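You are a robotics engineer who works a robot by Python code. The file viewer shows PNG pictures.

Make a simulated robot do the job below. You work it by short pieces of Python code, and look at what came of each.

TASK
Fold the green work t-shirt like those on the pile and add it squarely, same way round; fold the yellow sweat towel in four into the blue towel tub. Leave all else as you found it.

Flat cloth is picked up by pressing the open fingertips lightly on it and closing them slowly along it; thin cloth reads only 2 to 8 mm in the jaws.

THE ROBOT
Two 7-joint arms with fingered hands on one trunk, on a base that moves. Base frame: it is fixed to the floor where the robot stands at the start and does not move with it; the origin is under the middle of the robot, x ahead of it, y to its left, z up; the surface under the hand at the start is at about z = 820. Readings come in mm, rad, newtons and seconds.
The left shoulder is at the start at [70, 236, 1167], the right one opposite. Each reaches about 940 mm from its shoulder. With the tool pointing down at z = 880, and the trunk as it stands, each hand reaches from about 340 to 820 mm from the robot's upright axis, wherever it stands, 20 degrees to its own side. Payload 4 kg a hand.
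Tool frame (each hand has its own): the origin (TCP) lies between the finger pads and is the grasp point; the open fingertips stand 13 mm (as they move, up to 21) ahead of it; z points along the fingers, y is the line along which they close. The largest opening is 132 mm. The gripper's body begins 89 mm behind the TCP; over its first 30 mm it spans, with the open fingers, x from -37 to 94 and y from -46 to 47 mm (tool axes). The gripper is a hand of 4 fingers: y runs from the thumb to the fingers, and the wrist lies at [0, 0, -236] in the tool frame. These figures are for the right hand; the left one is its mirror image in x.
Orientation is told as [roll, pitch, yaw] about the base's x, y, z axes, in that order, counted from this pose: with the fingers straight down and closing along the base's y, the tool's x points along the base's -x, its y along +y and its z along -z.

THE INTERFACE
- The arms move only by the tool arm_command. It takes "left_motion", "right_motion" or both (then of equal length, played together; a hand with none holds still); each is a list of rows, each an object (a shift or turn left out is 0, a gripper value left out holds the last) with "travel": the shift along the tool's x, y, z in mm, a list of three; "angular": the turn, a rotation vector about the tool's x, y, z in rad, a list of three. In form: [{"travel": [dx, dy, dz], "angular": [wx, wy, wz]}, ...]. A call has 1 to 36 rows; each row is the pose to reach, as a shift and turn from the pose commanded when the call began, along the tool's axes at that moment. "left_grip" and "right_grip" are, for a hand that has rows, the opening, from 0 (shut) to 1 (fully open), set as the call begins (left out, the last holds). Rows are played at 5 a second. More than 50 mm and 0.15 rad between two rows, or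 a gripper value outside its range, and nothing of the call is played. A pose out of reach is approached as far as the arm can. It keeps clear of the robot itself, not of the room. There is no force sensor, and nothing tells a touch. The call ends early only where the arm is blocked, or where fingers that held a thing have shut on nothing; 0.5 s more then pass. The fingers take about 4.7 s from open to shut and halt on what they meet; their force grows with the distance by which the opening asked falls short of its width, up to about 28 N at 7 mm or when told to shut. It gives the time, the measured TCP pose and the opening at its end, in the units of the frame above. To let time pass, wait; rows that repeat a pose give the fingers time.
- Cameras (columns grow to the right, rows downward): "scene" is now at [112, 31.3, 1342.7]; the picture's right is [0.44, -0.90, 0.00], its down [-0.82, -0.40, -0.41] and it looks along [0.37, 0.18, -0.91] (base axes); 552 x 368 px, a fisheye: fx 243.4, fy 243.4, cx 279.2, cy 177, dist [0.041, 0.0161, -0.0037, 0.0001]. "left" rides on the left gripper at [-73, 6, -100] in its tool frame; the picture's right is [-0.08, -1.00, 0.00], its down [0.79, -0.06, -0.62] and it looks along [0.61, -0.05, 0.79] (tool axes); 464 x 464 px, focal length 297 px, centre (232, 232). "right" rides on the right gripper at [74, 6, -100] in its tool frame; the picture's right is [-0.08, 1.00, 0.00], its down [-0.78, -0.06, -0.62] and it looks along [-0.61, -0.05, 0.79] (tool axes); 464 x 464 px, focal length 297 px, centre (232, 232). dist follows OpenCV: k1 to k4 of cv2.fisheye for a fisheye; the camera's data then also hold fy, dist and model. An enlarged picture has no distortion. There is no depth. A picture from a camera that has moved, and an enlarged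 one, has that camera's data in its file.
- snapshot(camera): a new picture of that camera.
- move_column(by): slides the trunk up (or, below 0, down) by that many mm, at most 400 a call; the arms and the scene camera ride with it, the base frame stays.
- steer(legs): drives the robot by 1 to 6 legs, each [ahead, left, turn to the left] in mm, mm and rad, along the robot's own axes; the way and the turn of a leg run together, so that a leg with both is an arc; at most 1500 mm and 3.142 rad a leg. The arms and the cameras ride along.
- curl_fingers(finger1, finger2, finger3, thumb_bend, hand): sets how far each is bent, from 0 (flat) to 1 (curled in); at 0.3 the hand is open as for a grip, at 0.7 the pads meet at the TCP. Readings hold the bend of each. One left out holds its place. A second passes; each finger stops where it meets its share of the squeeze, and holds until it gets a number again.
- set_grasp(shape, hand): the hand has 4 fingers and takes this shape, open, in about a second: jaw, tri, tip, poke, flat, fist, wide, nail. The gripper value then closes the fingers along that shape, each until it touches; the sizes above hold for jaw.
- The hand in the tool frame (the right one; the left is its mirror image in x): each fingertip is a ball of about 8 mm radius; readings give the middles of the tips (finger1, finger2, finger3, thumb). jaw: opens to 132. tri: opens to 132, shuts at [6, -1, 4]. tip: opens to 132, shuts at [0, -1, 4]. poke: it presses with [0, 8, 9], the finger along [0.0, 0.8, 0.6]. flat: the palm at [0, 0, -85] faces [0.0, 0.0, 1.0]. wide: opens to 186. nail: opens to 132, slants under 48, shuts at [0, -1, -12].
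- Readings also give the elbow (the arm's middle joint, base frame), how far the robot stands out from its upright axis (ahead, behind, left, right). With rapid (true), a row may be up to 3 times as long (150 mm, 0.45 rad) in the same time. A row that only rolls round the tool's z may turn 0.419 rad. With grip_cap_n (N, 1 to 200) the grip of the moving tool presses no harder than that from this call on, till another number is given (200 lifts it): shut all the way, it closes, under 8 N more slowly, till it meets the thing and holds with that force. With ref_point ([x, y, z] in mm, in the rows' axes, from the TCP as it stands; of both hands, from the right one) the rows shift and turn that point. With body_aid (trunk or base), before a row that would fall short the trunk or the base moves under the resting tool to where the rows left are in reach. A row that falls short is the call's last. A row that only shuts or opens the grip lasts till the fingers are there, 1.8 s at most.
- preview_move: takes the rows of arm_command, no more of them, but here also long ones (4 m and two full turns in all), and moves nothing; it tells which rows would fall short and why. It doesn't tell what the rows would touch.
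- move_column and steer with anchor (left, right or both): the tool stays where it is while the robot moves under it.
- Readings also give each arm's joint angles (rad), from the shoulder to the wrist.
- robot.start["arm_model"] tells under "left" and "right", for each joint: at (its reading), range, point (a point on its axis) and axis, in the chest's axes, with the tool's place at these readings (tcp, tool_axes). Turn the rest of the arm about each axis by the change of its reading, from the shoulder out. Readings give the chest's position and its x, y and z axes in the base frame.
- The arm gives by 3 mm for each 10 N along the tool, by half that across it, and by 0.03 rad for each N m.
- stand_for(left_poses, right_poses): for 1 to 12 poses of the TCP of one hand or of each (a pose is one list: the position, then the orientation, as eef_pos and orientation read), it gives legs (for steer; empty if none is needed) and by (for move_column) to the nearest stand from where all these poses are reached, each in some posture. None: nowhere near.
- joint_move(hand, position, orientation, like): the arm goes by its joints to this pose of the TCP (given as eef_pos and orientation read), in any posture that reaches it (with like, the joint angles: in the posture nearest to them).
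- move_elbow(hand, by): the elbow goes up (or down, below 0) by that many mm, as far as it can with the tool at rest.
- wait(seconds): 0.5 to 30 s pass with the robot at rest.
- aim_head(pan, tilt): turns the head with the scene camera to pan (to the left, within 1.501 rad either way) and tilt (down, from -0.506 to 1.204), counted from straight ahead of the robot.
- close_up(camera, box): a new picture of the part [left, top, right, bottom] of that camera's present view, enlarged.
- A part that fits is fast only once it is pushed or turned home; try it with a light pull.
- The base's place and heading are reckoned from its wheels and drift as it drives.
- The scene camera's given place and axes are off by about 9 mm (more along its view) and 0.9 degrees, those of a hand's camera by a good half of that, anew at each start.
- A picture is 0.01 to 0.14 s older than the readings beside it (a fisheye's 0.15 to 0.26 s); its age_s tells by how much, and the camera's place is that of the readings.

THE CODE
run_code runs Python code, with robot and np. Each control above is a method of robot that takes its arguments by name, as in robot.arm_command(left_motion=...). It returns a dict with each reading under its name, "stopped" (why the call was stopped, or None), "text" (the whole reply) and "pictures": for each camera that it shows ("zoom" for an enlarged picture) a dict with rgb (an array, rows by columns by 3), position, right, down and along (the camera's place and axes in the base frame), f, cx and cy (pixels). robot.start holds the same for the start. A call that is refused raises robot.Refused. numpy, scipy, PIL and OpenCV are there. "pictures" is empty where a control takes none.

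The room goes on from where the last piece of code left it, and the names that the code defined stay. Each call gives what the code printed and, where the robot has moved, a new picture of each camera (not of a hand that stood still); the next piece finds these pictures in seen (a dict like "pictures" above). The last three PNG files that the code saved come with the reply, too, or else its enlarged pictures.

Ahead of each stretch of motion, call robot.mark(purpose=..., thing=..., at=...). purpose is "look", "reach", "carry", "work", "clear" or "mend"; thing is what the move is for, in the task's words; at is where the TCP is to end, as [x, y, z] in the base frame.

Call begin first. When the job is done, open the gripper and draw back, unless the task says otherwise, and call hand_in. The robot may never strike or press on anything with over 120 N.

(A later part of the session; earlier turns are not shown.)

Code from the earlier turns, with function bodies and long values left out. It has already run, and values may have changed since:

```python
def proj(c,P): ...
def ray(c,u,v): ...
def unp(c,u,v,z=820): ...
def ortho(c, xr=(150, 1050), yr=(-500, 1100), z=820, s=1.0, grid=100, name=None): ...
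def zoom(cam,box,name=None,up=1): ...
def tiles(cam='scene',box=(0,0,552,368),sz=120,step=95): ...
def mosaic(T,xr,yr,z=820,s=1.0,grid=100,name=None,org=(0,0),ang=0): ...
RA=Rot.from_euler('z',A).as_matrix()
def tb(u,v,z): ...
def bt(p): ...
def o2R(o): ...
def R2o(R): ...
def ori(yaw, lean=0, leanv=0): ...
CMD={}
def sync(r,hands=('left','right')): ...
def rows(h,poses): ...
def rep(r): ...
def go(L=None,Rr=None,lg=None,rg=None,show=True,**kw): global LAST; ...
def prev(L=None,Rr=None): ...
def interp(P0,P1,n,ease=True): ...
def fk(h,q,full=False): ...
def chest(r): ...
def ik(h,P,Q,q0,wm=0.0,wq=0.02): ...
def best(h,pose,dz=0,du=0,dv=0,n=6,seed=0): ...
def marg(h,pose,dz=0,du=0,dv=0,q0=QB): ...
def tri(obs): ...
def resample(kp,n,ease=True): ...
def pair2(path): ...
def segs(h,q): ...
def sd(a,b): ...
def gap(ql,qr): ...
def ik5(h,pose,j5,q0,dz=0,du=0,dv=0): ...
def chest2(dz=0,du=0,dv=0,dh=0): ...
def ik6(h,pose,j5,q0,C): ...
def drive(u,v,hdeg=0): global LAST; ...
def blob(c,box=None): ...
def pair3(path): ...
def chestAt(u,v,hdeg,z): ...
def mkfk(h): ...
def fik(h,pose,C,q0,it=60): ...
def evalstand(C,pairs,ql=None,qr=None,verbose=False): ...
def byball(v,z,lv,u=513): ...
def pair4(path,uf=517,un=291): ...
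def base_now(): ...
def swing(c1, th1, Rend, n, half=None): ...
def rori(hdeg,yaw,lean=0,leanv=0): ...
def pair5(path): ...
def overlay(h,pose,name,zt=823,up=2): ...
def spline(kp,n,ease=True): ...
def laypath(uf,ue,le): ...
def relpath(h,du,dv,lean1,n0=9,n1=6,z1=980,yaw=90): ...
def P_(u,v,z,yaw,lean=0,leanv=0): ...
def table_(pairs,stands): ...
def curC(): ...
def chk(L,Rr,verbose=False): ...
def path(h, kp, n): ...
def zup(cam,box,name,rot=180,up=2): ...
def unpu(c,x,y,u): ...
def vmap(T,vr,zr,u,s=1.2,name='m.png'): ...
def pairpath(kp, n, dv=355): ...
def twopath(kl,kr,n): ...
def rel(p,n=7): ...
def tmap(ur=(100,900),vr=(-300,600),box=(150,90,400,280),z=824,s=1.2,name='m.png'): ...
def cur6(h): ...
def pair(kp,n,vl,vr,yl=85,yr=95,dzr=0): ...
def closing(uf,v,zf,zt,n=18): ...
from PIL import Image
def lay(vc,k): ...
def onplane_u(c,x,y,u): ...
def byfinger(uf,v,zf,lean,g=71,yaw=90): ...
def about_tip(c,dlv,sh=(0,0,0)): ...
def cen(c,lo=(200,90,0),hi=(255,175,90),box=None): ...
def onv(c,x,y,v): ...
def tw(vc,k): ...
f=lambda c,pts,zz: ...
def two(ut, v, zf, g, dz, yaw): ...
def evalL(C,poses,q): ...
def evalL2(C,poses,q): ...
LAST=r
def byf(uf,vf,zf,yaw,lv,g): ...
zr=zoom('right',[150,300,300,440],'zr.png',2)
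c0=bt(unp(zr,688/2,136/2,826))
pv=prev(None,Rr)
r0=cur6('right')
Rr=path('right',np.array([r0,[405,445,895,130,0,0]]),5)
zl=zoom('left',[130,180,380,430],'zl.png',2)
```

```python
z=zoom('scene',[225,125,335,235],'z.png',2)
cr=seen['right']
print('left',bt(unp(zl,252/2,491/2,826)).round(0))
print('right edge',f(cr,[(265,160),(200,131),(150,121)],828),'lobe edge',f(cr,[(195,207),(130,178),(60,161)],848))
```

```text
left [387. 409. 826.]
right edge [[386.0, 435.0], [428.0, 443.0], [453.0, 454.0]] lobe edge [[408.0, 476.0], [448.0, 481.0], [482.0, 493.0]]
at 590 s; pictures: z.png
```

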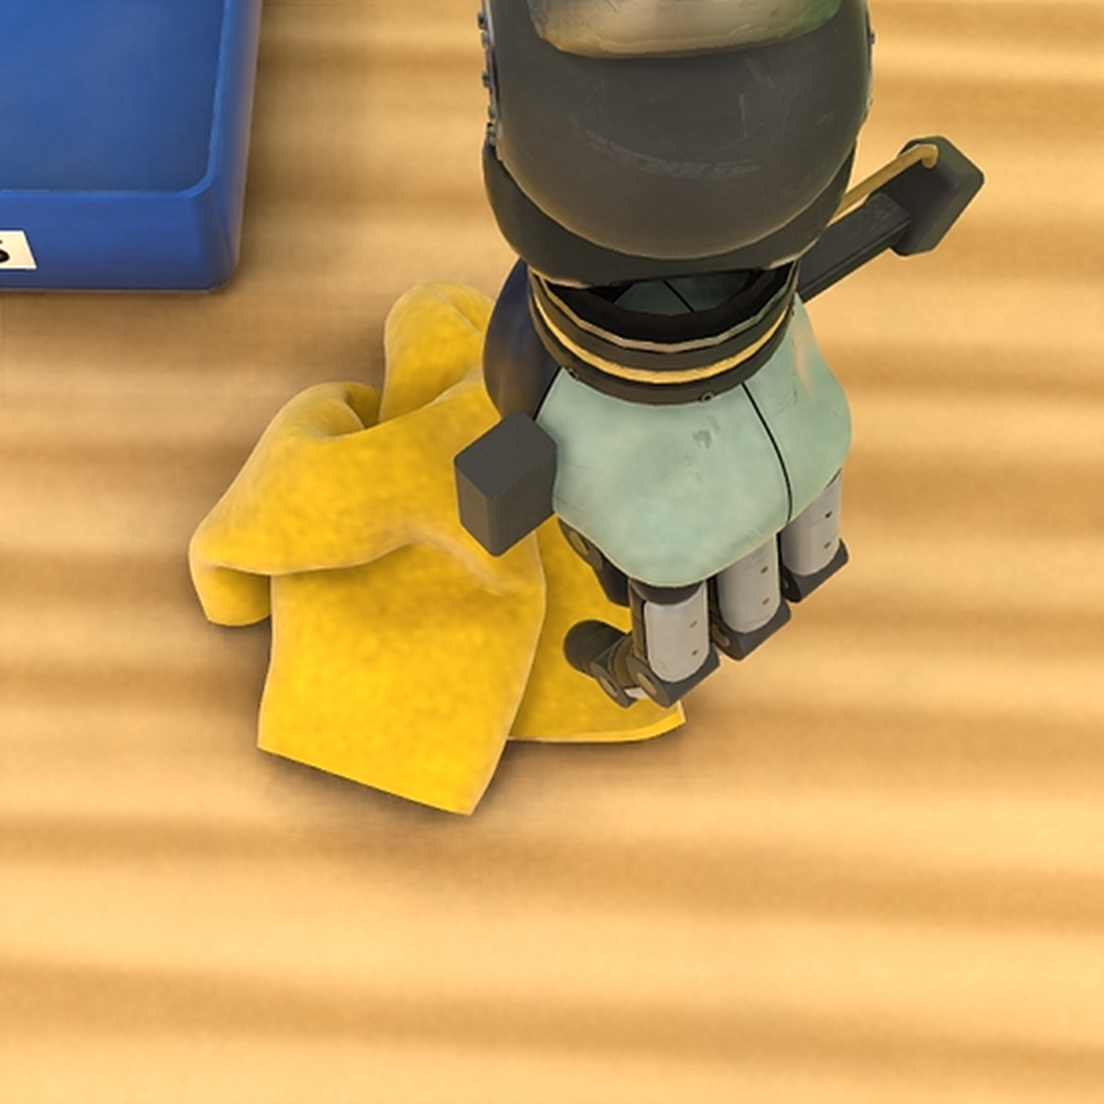

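```python
robot.mark(purpose='mend',thing='corner of the yellow sweat towel',at=tb(396,458,833).tolist())
r0=cur6('right')
Rr=path('right',np.array([r0,[398,455,890,105,0,0],[396,458,868,95,0,0],[396,458,833,95,0,0]]),11)
r=go(None,Rr,rg=0.31)
zq=zoom('right',[80,80,380,380],'zq.png',1.5)
Rr=[]
for i in range(1,11):
    d=min(14,max(0,(i-1)*2.2));Rr.append(P_(396+d,458+d*0.09,832.5,95))
r=go(None,Rr,rg=0)
```

```text
t 592.4 stopped None
left uvz [402.9 660.4 965.7] err [-2.1  0.4  0.7] rot [-0.004 -0.     0.   ] w 42.7 bend [0.57, 0.57, 0.57, 0.57]
   tips [[-23.4, 29.0, 5.3], [0.0, 29.9, 5.0], [22.2, 28.1, 4.9], [-0.9, -31.2, 4.6]] j [1.95, 0.723, -2.18, 2.229, -1.122, 0.014, -0.093]
right uvz [395.7 458.  834.9] err [-0.3 -0.   1.9] rot [-0.004 -0.005 -0.004] w 41.1 bend [0.58, 0.57, 0.58, 0.57]
   tips [[22.5, 28.2, 4.7], [0.2, 29.6, 5.4], [-23.3, 28.1, 4.5], [0.7, -30.2, 2.8]] j [1.501, 0.129, -2.042, 1.77, -1.115, -0.168, -0.054]
t 596.5 stopped None
left uvz [402.9 660.4 965.6] err [-2.1  0.4  0.6] rot [-0.004 -0.     0.   ] w 42.7 bend [0.57, 0.57, 0.57, 0.57]
   tips [[-23.4, 29.0, 5.3], [0.0, 29.9, 5.0], [22.2, 28.1, 4.9], [-0.9, -31.2, 4.6]] j [1.95, 0.723, -2.18, 2.229, -1.122, 0.016, -0.094]
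right uvz [408.  459.  834.5] err [-2.  -0.2  2. ] rot [-0.004  0.004 -0.002] w 0.0 bend [0.79, 0.69, 0.79, 0.69]
   tips [[22.9, -13.2, -1.5], [0.0, 7.5, 7.1], [-23.2, -12.2, -0.8], [0.3, -3.2, -1.9]] j [1.503, 0.124, -2.039, 1.723, -1.112, -0.136, -0.094]
at 597 s; pictures: scene, right, zq.png
```

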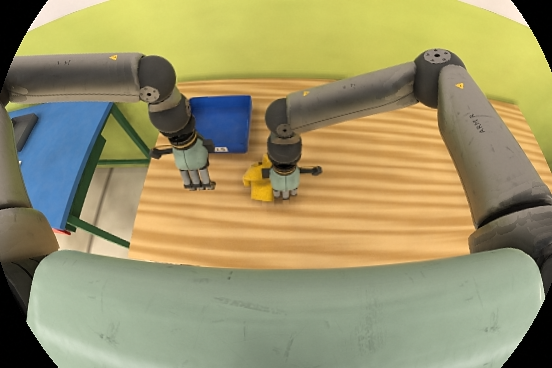

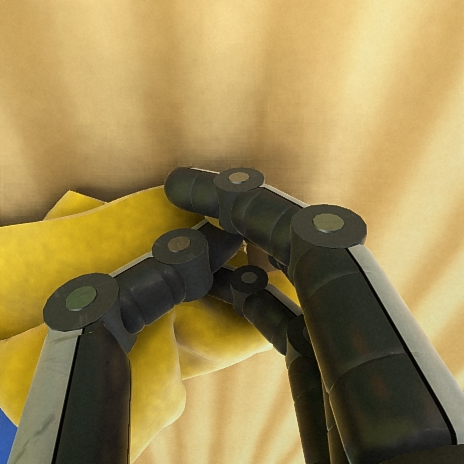

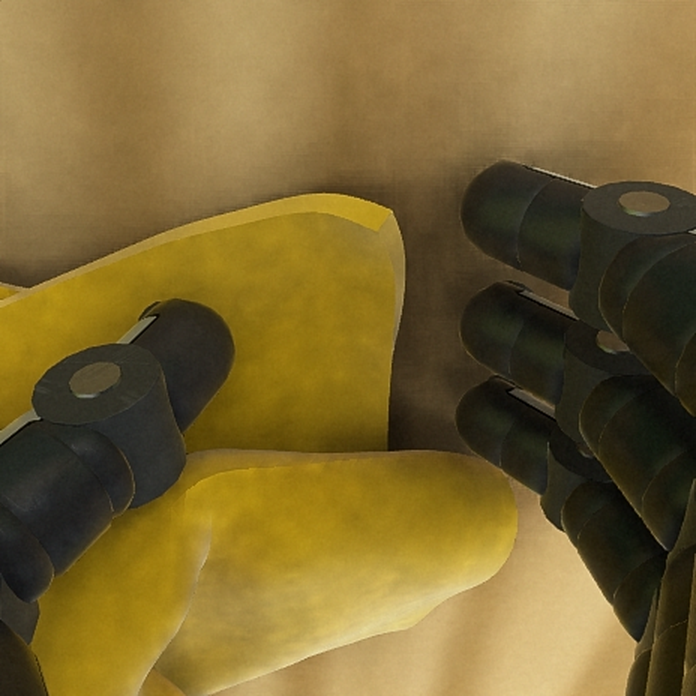

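```python
r0=cur6('right')
Rr=path('right',np.array([r0,[414,455,885,95,0,0]]),5)
r=go(None,Rr)
zl=zoom('left',[130,180,380,430],'zl.png',2)
```

```text
t 597.9 stopped None
left uvz [403.7 660.4 965.5] err [-1.3  0.4  0.5] rot [-0.004 -0.     0.   ] w 42.7 bend [0.57, 0.57, 0.57, 0.57]
   tips [[-23.4, 29.0, 5.3], [0.0, 29.9, 5.0], [22.2, 28.1, 4.9], [-0.9, -31.2, 4.6]] j [1.951, 0.723, -2.178, 2.229, -1.122, 0.016, -0.094]
right uvz [412.4 454.9 885.9] err [-1.6 -0.1  0.9] rot [-0.005 -0.    -0.002] w 0.0 bend [0.79, 0.69, 0.79, 0.71]
   tips [[22.9, -13.2, -1.5], [-0.2, 8.2, 8.8], [-22.4, -13.6, -2.0], [0.3, -3.2, -1.9]] j [1.59, 0.164, -1.969, 1.813, -1.185, -0.077, -0.045]
at 598 s; pictures: scene, right, zl.png
```

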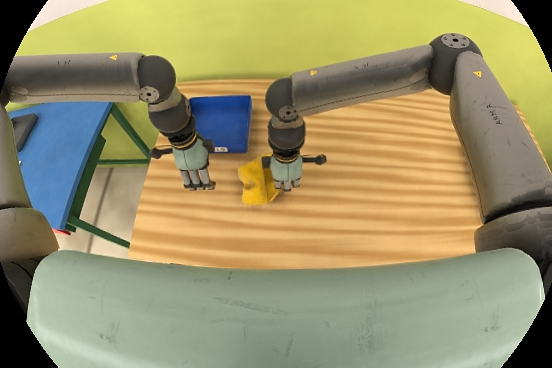

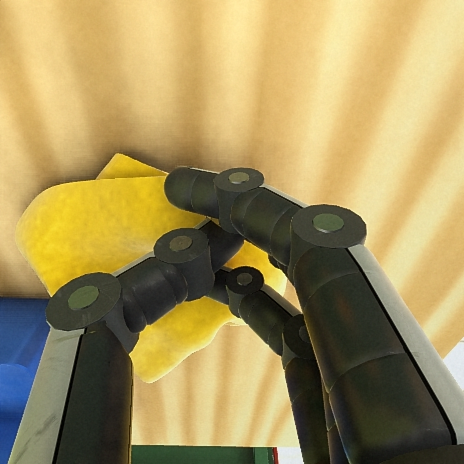

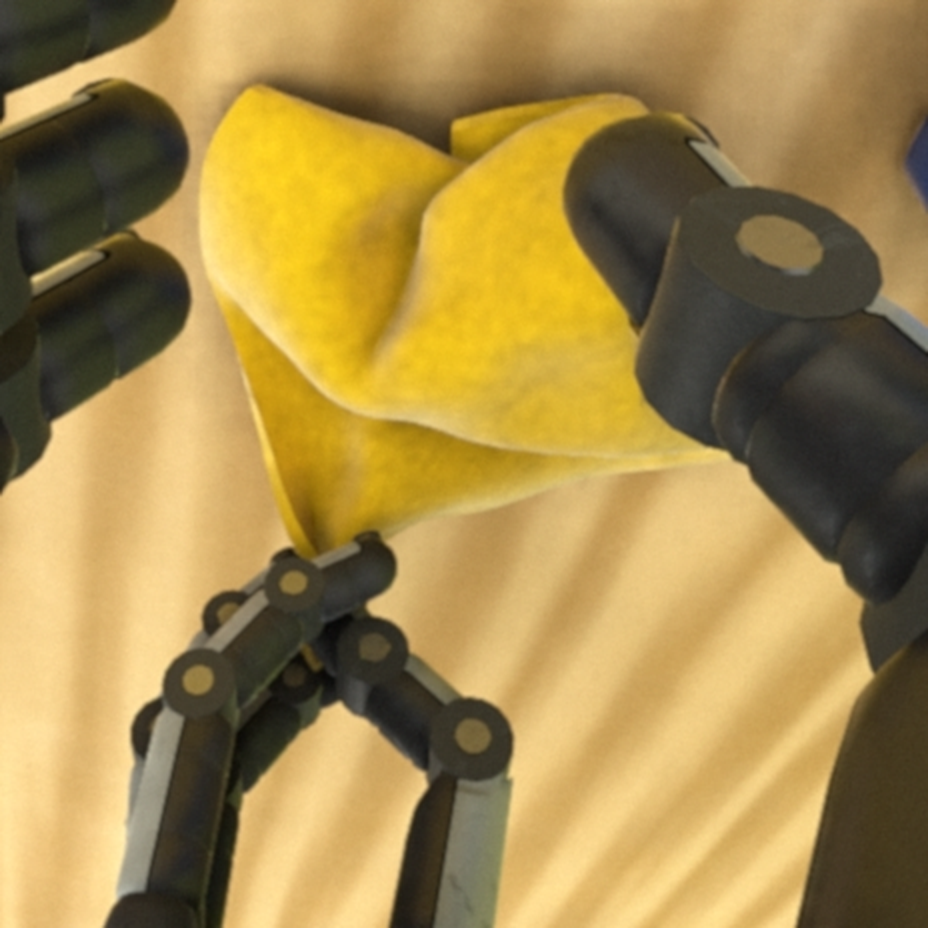

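```python
robot.mark(purpose='mend',thing='yellow sweat towel: hang it by a corner',at=tb(440,420,1215).tolist())
r0=cur6('right')
Rr=path('right',np.array([r0,[425,452,1000,95,0,0],[435,440,1120,93,0,0],[440,420,1215,92,0,0]]),12)
print(chk([CMD['left']]*12,Rr));pv=prev(None,Rr)
if 'every row' in pv['text']: r=go(None,Rr)
z=zoom('scene',[220,60,380,220],'z.png',2)
zl=zoom('left',[130,200,400,464],'zl.png',2)
```

```text
(np.float64(1.0518153300147723e-12), np.float64(0.3013338645146413), 205)
every row is in reach
right fingertips at the last pose, as now bent (base frame): [[403.0, 448.0, 1218.0], [378.0, 467.0, 1208.0], [396.0, 493.0, 1218.0], [389.0, 469.0, 1218.0]]
t 601.0 stopped None
left uvz [404.  660.3 965.3] err [-1.   0.3  0.3] rot [-0.004 -0.     0.   ] w 42.7 bend [0.57, 0.57, 0.57, 0.57]
   tips [[-23.4, 29.0, 5.3], [0.0, 29.9, 5.0], [22.2, 28.1, 4.9], [-0.9, -31.2, 4.6]] j [1.95, 0.723, -2.178, 2.225, -1.122, 0.016, -0.094]
right uvz [ 438.2  419.4 1216.4] err [-1.8 -0.6  1.4] rot [-0.002 -0.003  0.003] w 0.0 bend [0.79, 0.69, 0.79, 0.71]
   tips [[22.9, -13.2, -1.5], [-0.2, 8.2, 8.8], [-22.4, -13.6, -2.0], [0.3, -3.2, -1.9]] j [2.412, 0.281, -1.934, 1.878, -1.22, 0.726, -0.051]
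at 602 s; pictures: scene, right, z.png, zl.png
```

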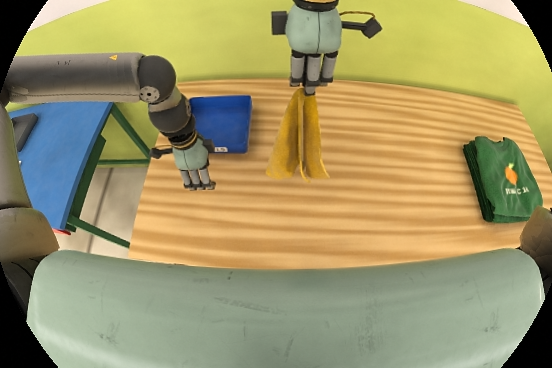

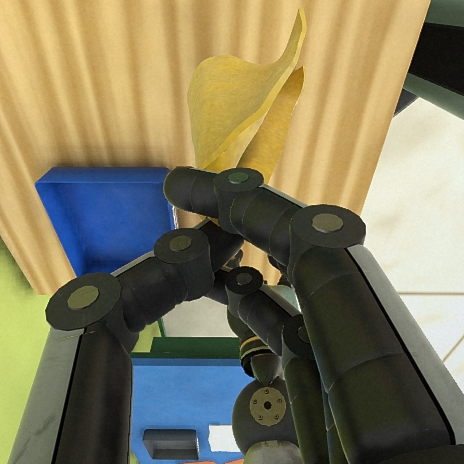

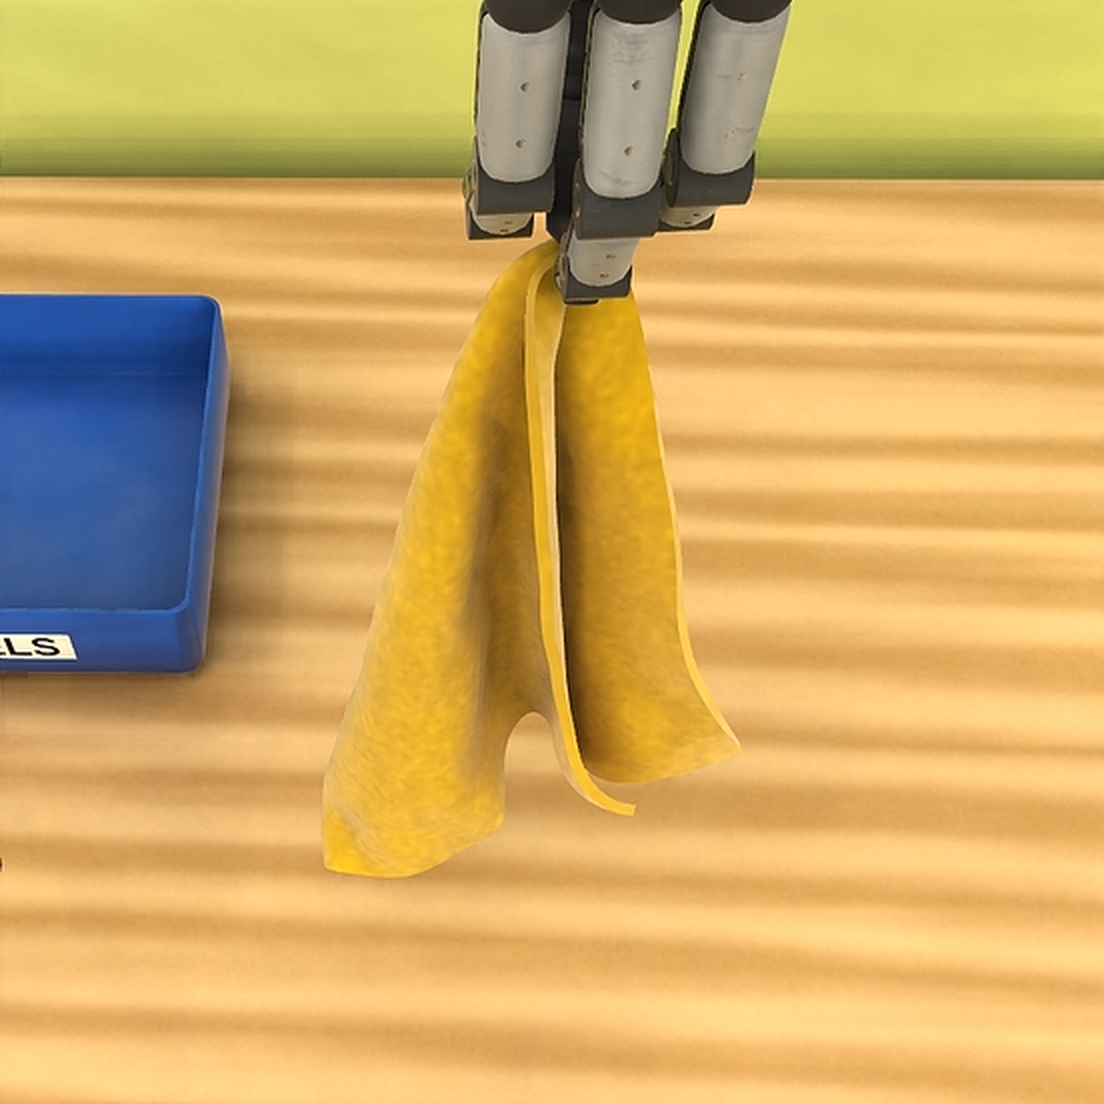

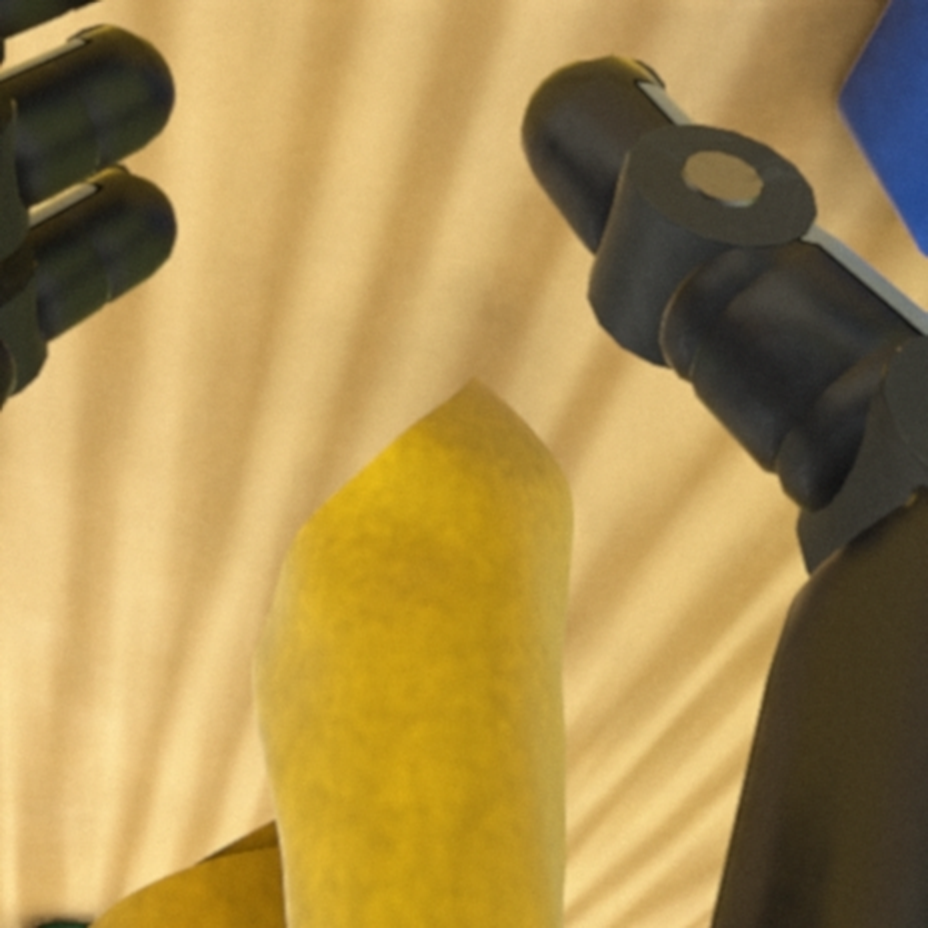

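```python
cr=robot.snapshot(camera='right')['pictures']['right']
zr=zoom('right',[160,0,340,180],'zr.png',2)
print('right corner',tri([(z,741/2,750/2),(cr,302,8)]));print('near corner',tri([(z,635/2,808/2),(cr,303,66)]));print('low',tri([(z,327/2,868/2),(zl,475/2,380/2)]))
z2=zoom('scene',[260,120,340,200],'z2.png',2)
```

```text
right corner (array([ 378.4,  345.8, 1026.2]), [[-10.7, -3.1], [4.9, -12.1]])
near corner (array([ 367.8,  385.5, 1008.3]), [[-14.7, -6.3], [6.9, -13.6]])
low (array([437.9, 491.9, 859. ]), [[2.1, -26.5], [-37.6, -19.1]])
at 605 s; pictures: zr.png, z2.png
```

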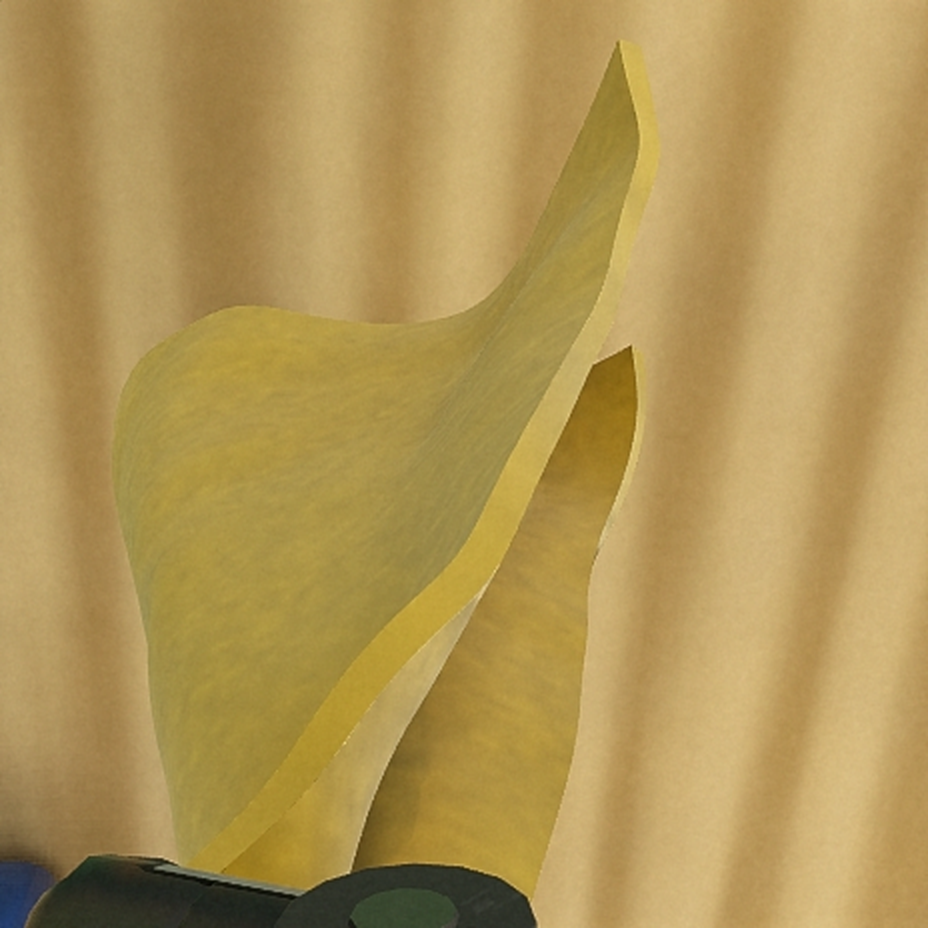

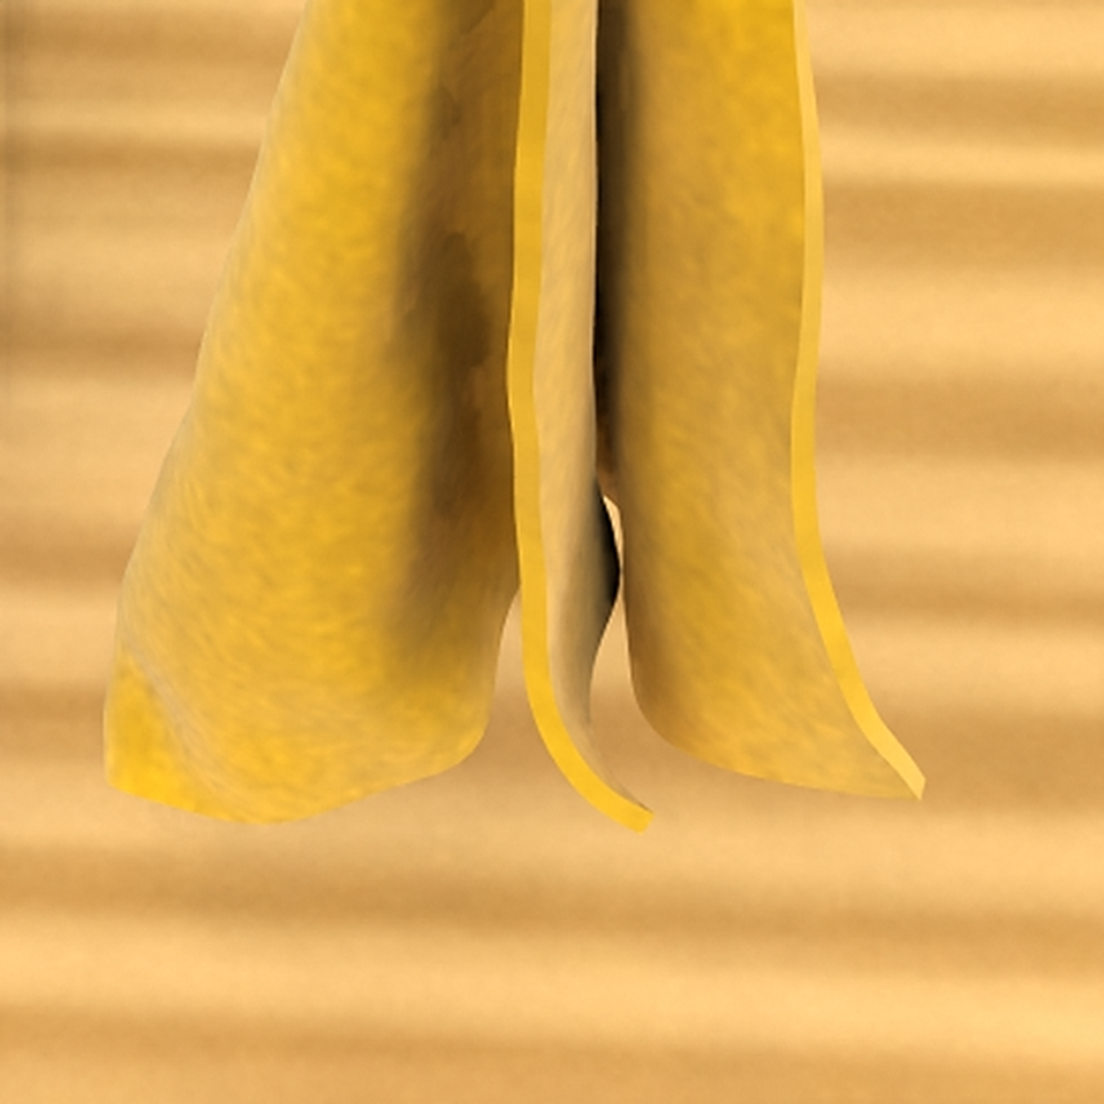

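```python
z2=zoom('scene',[260,120,340,200],'z2.png',2);zr=zoom('right',[160,0,340,180],'zr.png',2);zl=zoom('left',[130,200,400,464],'zl.png',2)
print('right corner',tri([(z2,921/2,795/2),(zr,620/2,42/2)]));print('near corner',tri([(z2,647/2,825/2),(zr,632/2,347/2)]))
def onlen(c,x,y,Ln):
    p0=np.array(LAST['right_eef_pos']);d=ray(c,x,y);o=c['position'];ts=np.arange(100,900,0.5)
    e=np.abs(np.linalg.norm(o+ts[:,None]*d-p0,axis=1)-Ln);P=o+ts[:,None]*d;e[P[:,2]>1150]=999
    return bt(P[np.argmin(e)]).round(0)
for Ln in(230,250): print(Ln,onlen(z2,647/2,825/2,Ln),onlen(zr,632/2,347/2,Ln),'|',onlen(z2,921/2,795/2,Ln),onlen(zr,620/2,42/2,Ln))
```

```text
right corner (array([386. , 346.2, 954.4]), [[-22.2, -7.3], [10.4, -27.3]])
near corner (array([380.5, 397.3, 956.6]), [[-20.6, -9.4], [9.9, -21.4]])
230 [ 353.  397. 1004.] [389. 399. 992.] | [ 353.  352. 1013.] [ 395.  353. 1001.]
250 [366. 393. 978.] [386. 402. 972.] | [366. 346. 988.] [392. 354. 980.]
at 609 s; pictures: z2.png, zr.png, zl.png
```

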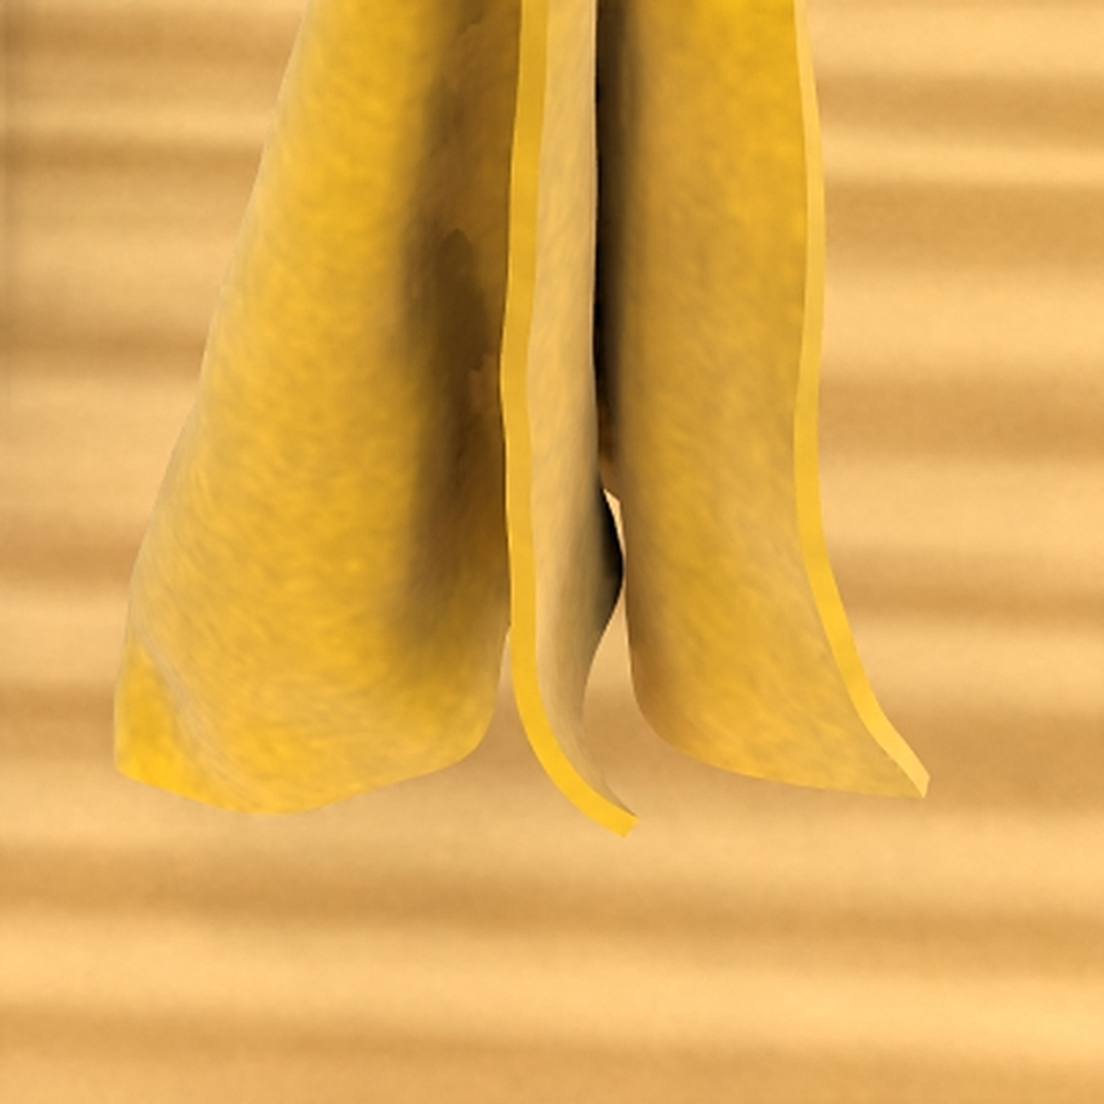

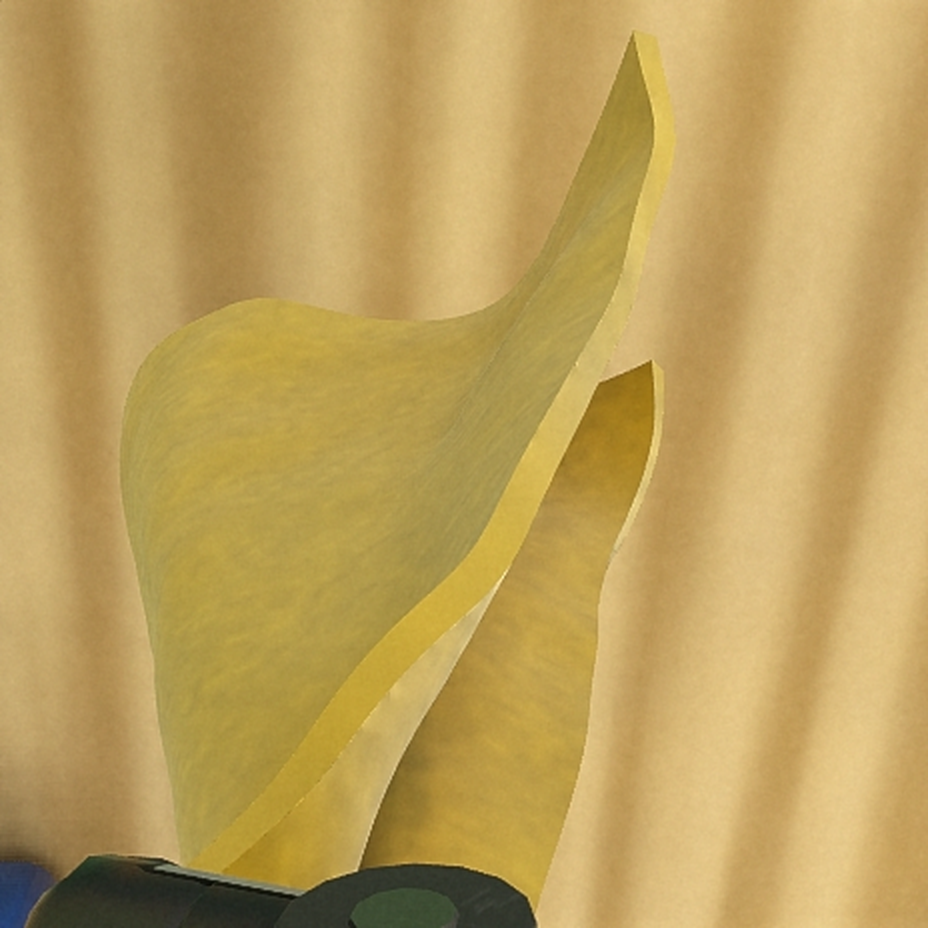

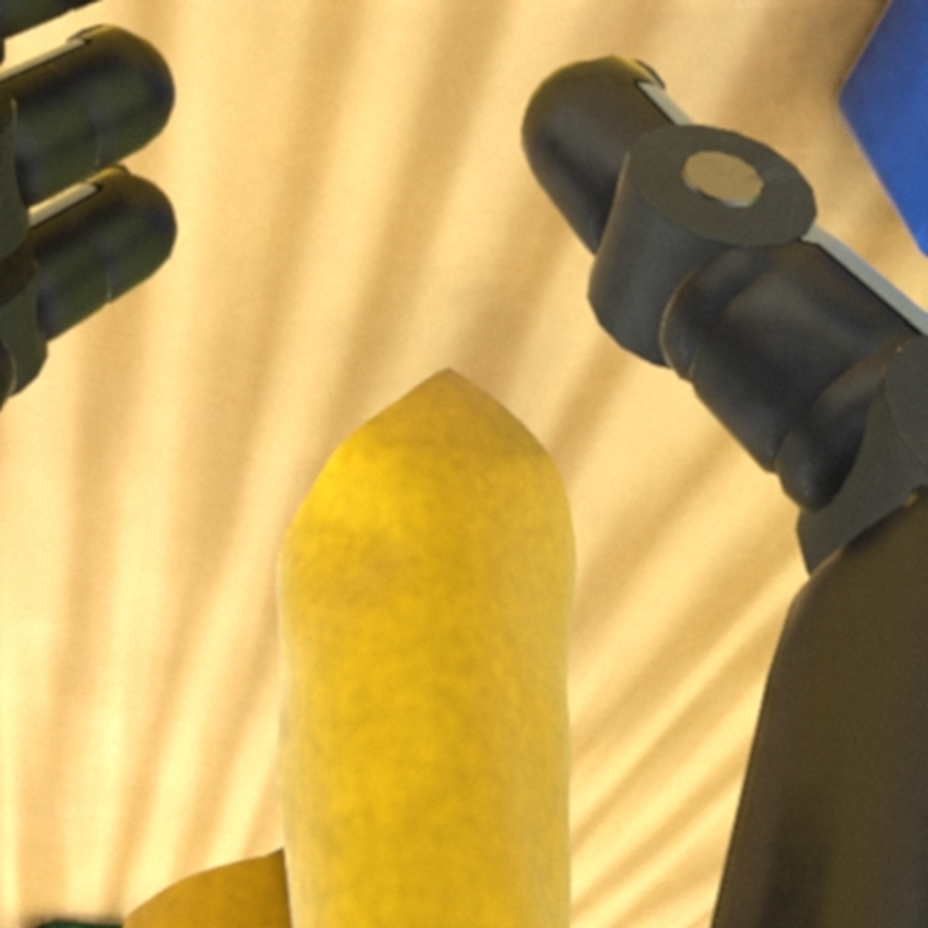

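```python
robot.mark(purpose='reach',thing='second corner of the yellow sweat towel',at=tb(437,520,992).tolist())
l0=cur6('left');r0=cur6('right')
kl=[l0,[420,620,985,90,0,35],[437,520,992,90,0,75]];kr=[r0,[440,410,1215,47,0,0],[440,400,1215,2,0,0]]
L,Rr=twopath(kl,kr,18)
print(chk(L,Rr));pv=prev(L,Rr)
if 'every row' in pv['text']: r=go(L,Rr,lg=0.36)
z=zoom('scene',[230,70,380,220],'z.png',2)
```

```text
(np.float64(1.5064915324922929e-12), np.float64(0.29918568447909477), 258)
every row is in reach
left fingertips at the last pose, as now bent (base frame): [[343.0, 565.0, 969.0], [344.0, 559.0, 991.0], [344.0, 553.0, 1014.0], [403.0, 567.0, 992.0]]
right fingertips at the last pose, as now bent (base frame): [[368.0, 431.0, 1218.0], [387.0, 456.0, 1208.0], [413.0, 438.0, 1218.0], [389.0, 445.0, 1218.0]]
t 614.5 stopped None
left uvz [436.2 519.1 992.2] err [-0.8 -0.9  0.2] rot [ 0.002  0.002 -0.001] w 46.9 bend [0.56, 0.56, 0.56, 0.56]
   tips [[-23.0, 32.1, 4.8], [-0.2, 32.1, 5.5], [23.7, 30.4, 5.3], [-0.3, -32.9, 3.2]] j [1.358, 1.052, -2.065, 1.93, 0.042, 0.569, -0.602]
right uvz [ 438.1  399.6 1216. ] err [-1.9 -0.4  1. ] rot [-0.005  0.002  0.005] w 0.0 bend [0.8, 0.65, 0.79, 0.82]
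   tips [[22.9, -13.2, -1.5], [0.2, 12.4, 10.2], [-22.4, -13.6, -2.0], [-0.7, 0.7, 0.0]] j [2.412, 0.33, -1.941, 1.902, -1.244, 0.721, 1.482]
at 615 s; pictures: scene, right, left, z.png
```

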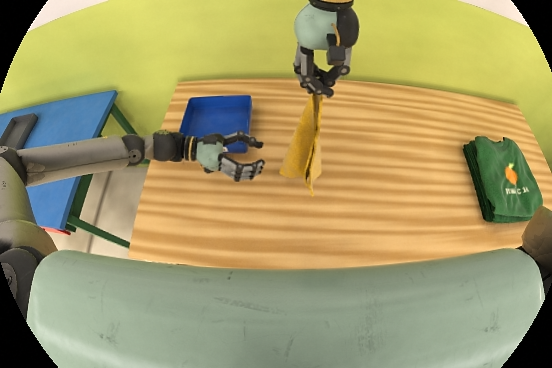

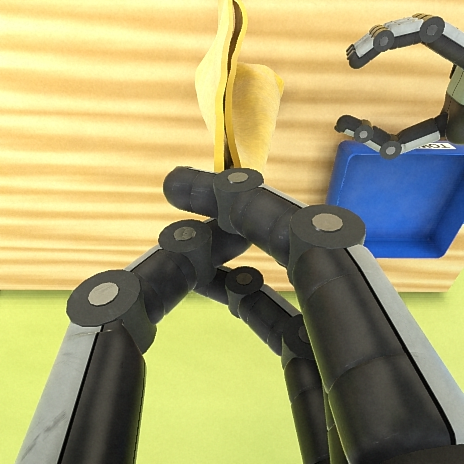

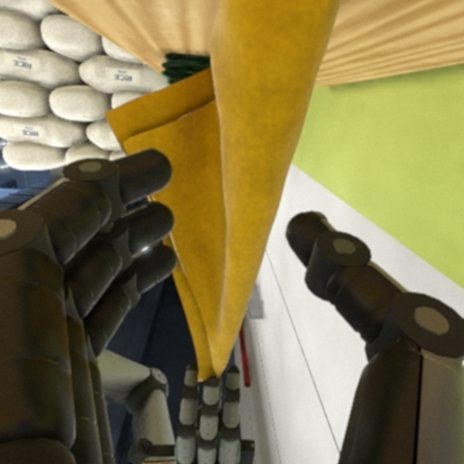

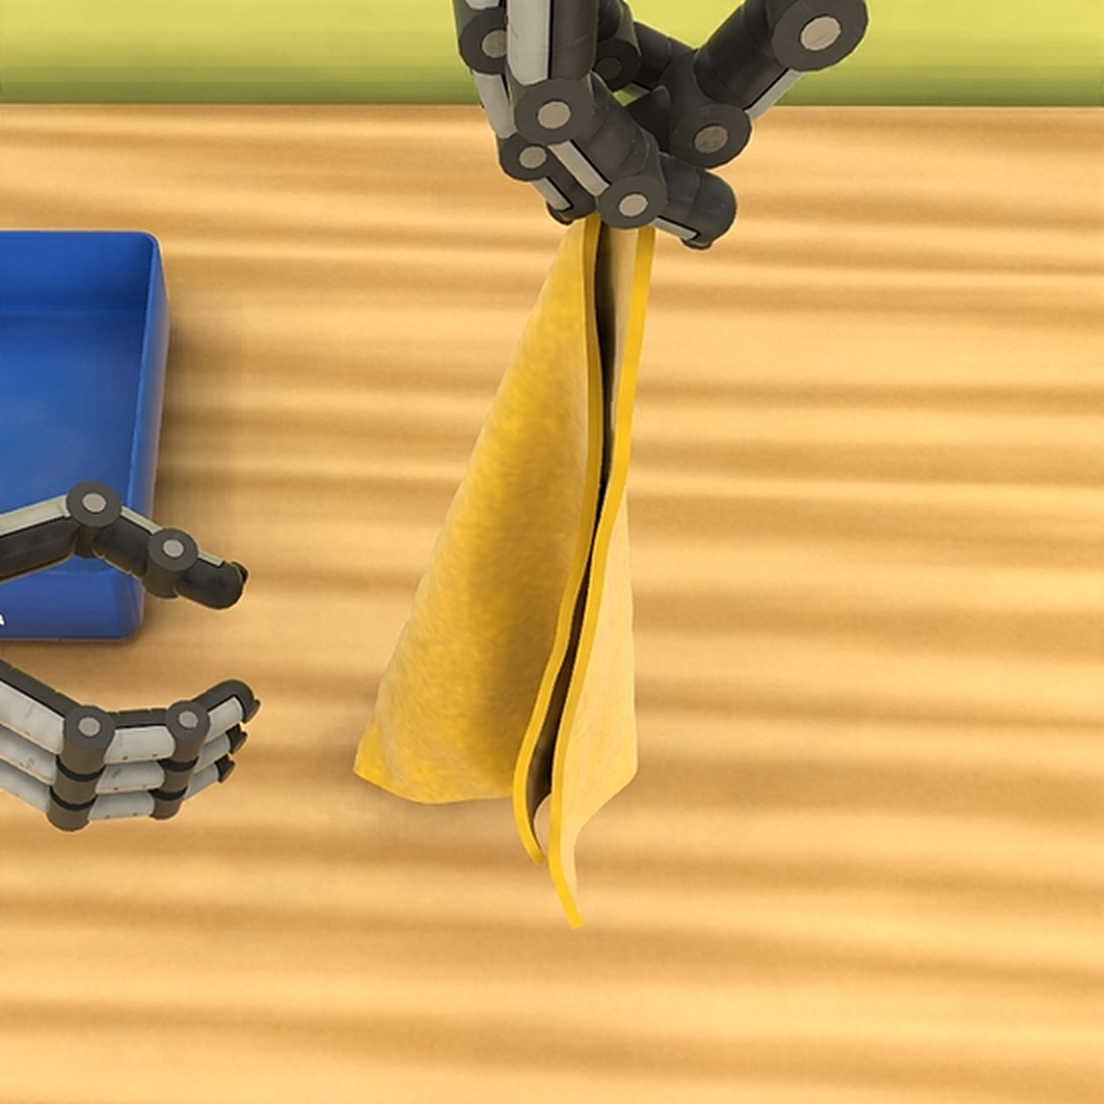

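```python
import time
time.sleep(2.2)
z=zoom('scene',[230,70,380,220],'z.png',2)
a=robot.snapshot(camera='left')['pictures']['left'];b=robot.snapshot(camera='right')['pictures']['right']
Image.fromarray(np.hstack([a['rgb'],b['rgb']])).resize((1392,696)).save('ab.png')
```

```text
at 618 s; pictures: z.png, ab.png
```

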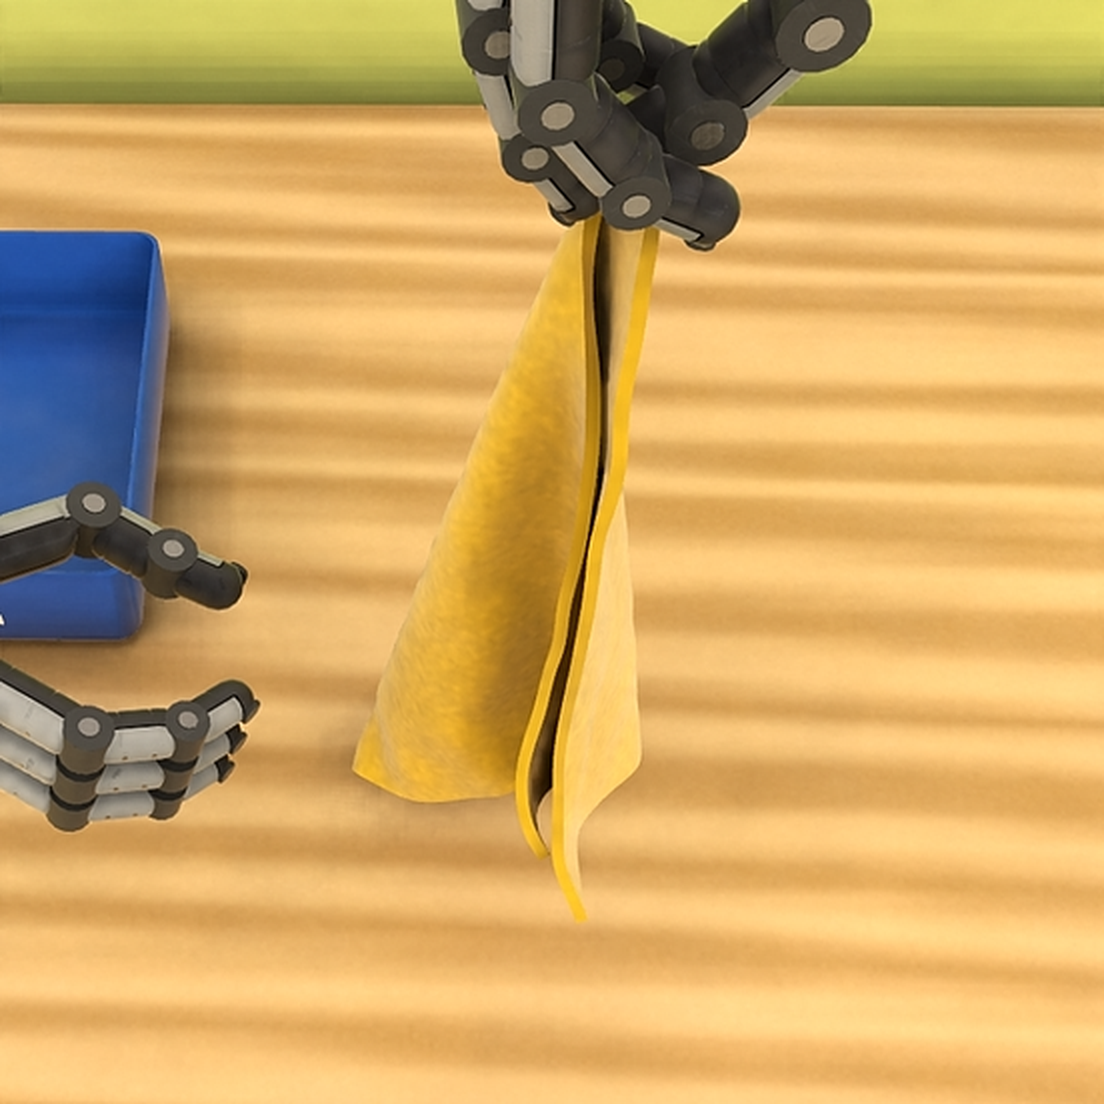

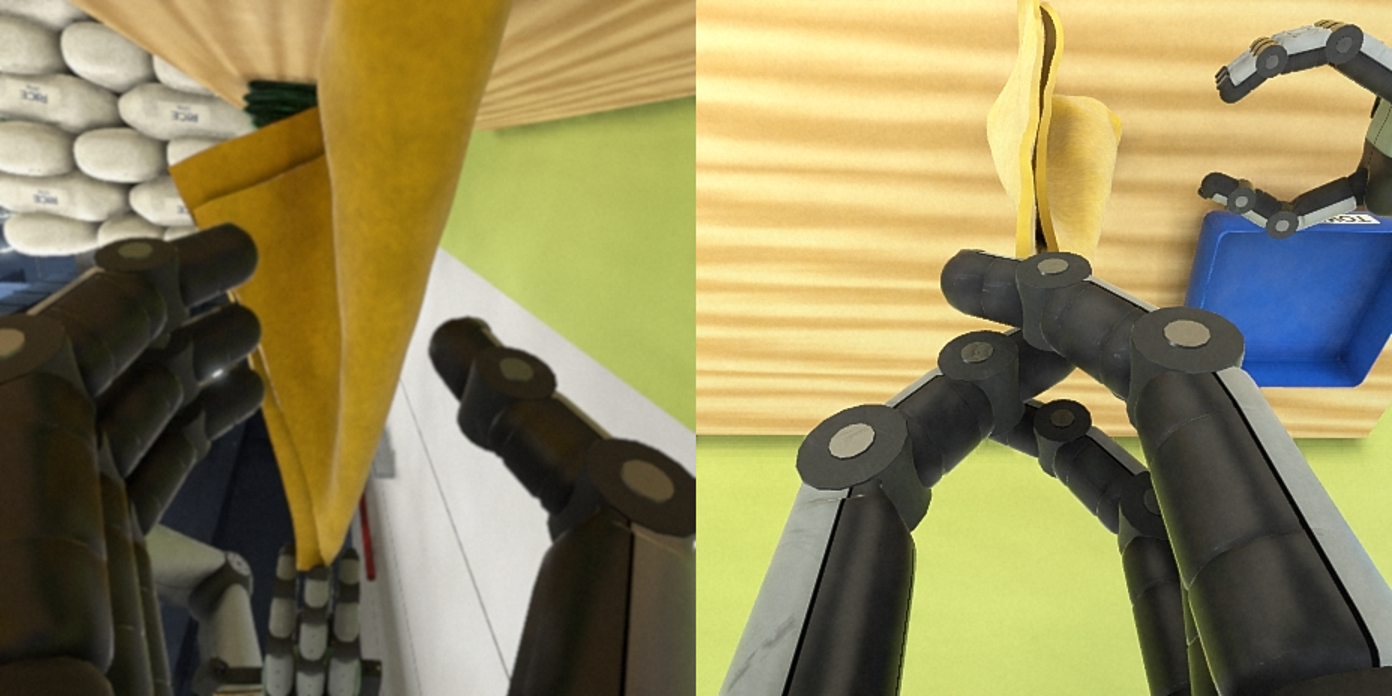

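```python
def side(phi,e):
    p=np.radians(phi);e=np.radians(e)
    zt=np.array([np.cos(p)*np.cos(e),-np.sin(p)*np.cos(e),-np.sin(e)]);yt=np.array([-np.sin(p),-np.cos(p),0])
    return RA@np.stack([np.cross(yt,zt),yt,zt],1)
print(np.round(side(90,15)-CMD['left'][1],3))
for ur in(440,500,560):
  for phi,e in[(10,30),(25,20),(25,35),(40,20)]:
    Lp=[(tb(ur-50-d*np.cos(np.radians(phi)),430+d*np.sin(np.radians(phi)),990),side(phi,e)) for d in(40,-22)]
    Lq=interp(CMD['left'],Lp[0],8)+[Lp[1]];Rq=interp(CMD['right'],P_(ur,432,1215,92),8);Rq+=[Rq[-1]]
    print(ur,phi,e,np.round(chk(Lq,Rq),2))
```

```text
[[ 0.  0.  0.]
 [ 0. -0.  0.]
 [ 0.  0.  0.]]
440 10 30 [0.0e+00 4.0e-02 2.6e+02]
440 25 20 [0.00e+00 8.00e-02 2.76e+02]
440 25 35 [  1.17   0.   247.  ]
440 40 20 [0.00e+00 6.00e-02 2.75e+02]
500 10 30 [0.0e+00 1.1e-01 2.6e+02]
500 25 20 [0.00e+00 1.60e-01 2.76e+02]
500 25 35 [0.00e+00 9.00e-02 2.47e+02]
500 40 20 [0.00e+00 1.60e-01 2.75e+02]
560 10 30 [0.0e+00 1.9e-01 2.6e+02]
560 25 20 [0.00e+00 2.50e-01 2.76e+02]
560 25 35 [0.00e+00 1.90e-01 2.47e+02]
560 40 20 [  0.     0.28 275.  ]
at 618 s; pictures: none, as the robot has not moved
```

```python
robot.mark(purpose='reach',thing='second corner of the yellow sweat towel',at=tb(440,452,990).tolist())
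mid=(tb(415,500,992),side(55,18))
L=interp(CMD['left'],mid,9,ease=False)+interp(mid,(tb(440,452,990),side(18,20)),9,ease=False)
Rr=interp(CMD['right'],P_(550,425,1215,100),18)
print(chk(L,Rr));pv=prev(L,Rr)
if 'every row' in pv['text']: r=go(L,Rr)
time.sleep(2.2)
z=zoom('scene',[230,50,370,190],'z.png',2)
a=robot.snapshot(camera='left')['pictures']['left'];b=robot.snapshot(camera='right')['pictures']['right']
Image.fromarray(np.hstack([a['rgb'],b['rgb']])).resize((1392,696)).save('ab.png')
```

```text
(np.float64(6.138110991661256e-13), np.float64(0.15040698745915781), 314)
every row is in reach
left fingertips at the last pose, as now bent (base frame): [[374.0, 469.0, 968.0], [381.0, 467.0, 989.0], [389.0, 467.0, 1011.0], [393.0, 531.0, 990.0]]
right fingertips at the last pose, as now bent (base frame): [[515.0, 468.0, 1218.0], [482.0, 482.0, 1206.0], [501.0, 512.0, 1218.0], [493.0, 486.0, 1216.0]]
t 623.0 stopped None
left uvz [438.7 451.1 990.7] err [-1.3 -0.9  0.7] rot [ 0.001 -0.001  0.002] w 47.1 bend [0.56, 0.56, 0.56, 0.56]
   tips [[-23.0, 32.1, 4.8], [-0.2, 32.1, 5.5], [23.7, 30.4, 5.3], [-0.3, -32.9, 3.2]] j [0.346, 0.405, -1.592, 2.246, 1.464, -0.726, -1.796]
right uvz [ 547.5  424.3 1216.5] err [-2.5 -0.7  1.5] rot [-0.002 -0.    -0.003] w 0.0 bend [0.8, 0.65, 0.79, 0.83]
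   tips [[22.9, -13.2, -1.5], [-0.7, 13.2, 10.6], [-22.4, -13.6, -2.0], [0.0, 1.8, 0.4]] j [2.452, 0.026, -2.32, 1.473, -0.955, 0.937, -0.36]
at 623 s; pictures: scene, right, left, z.png, ab.png
```

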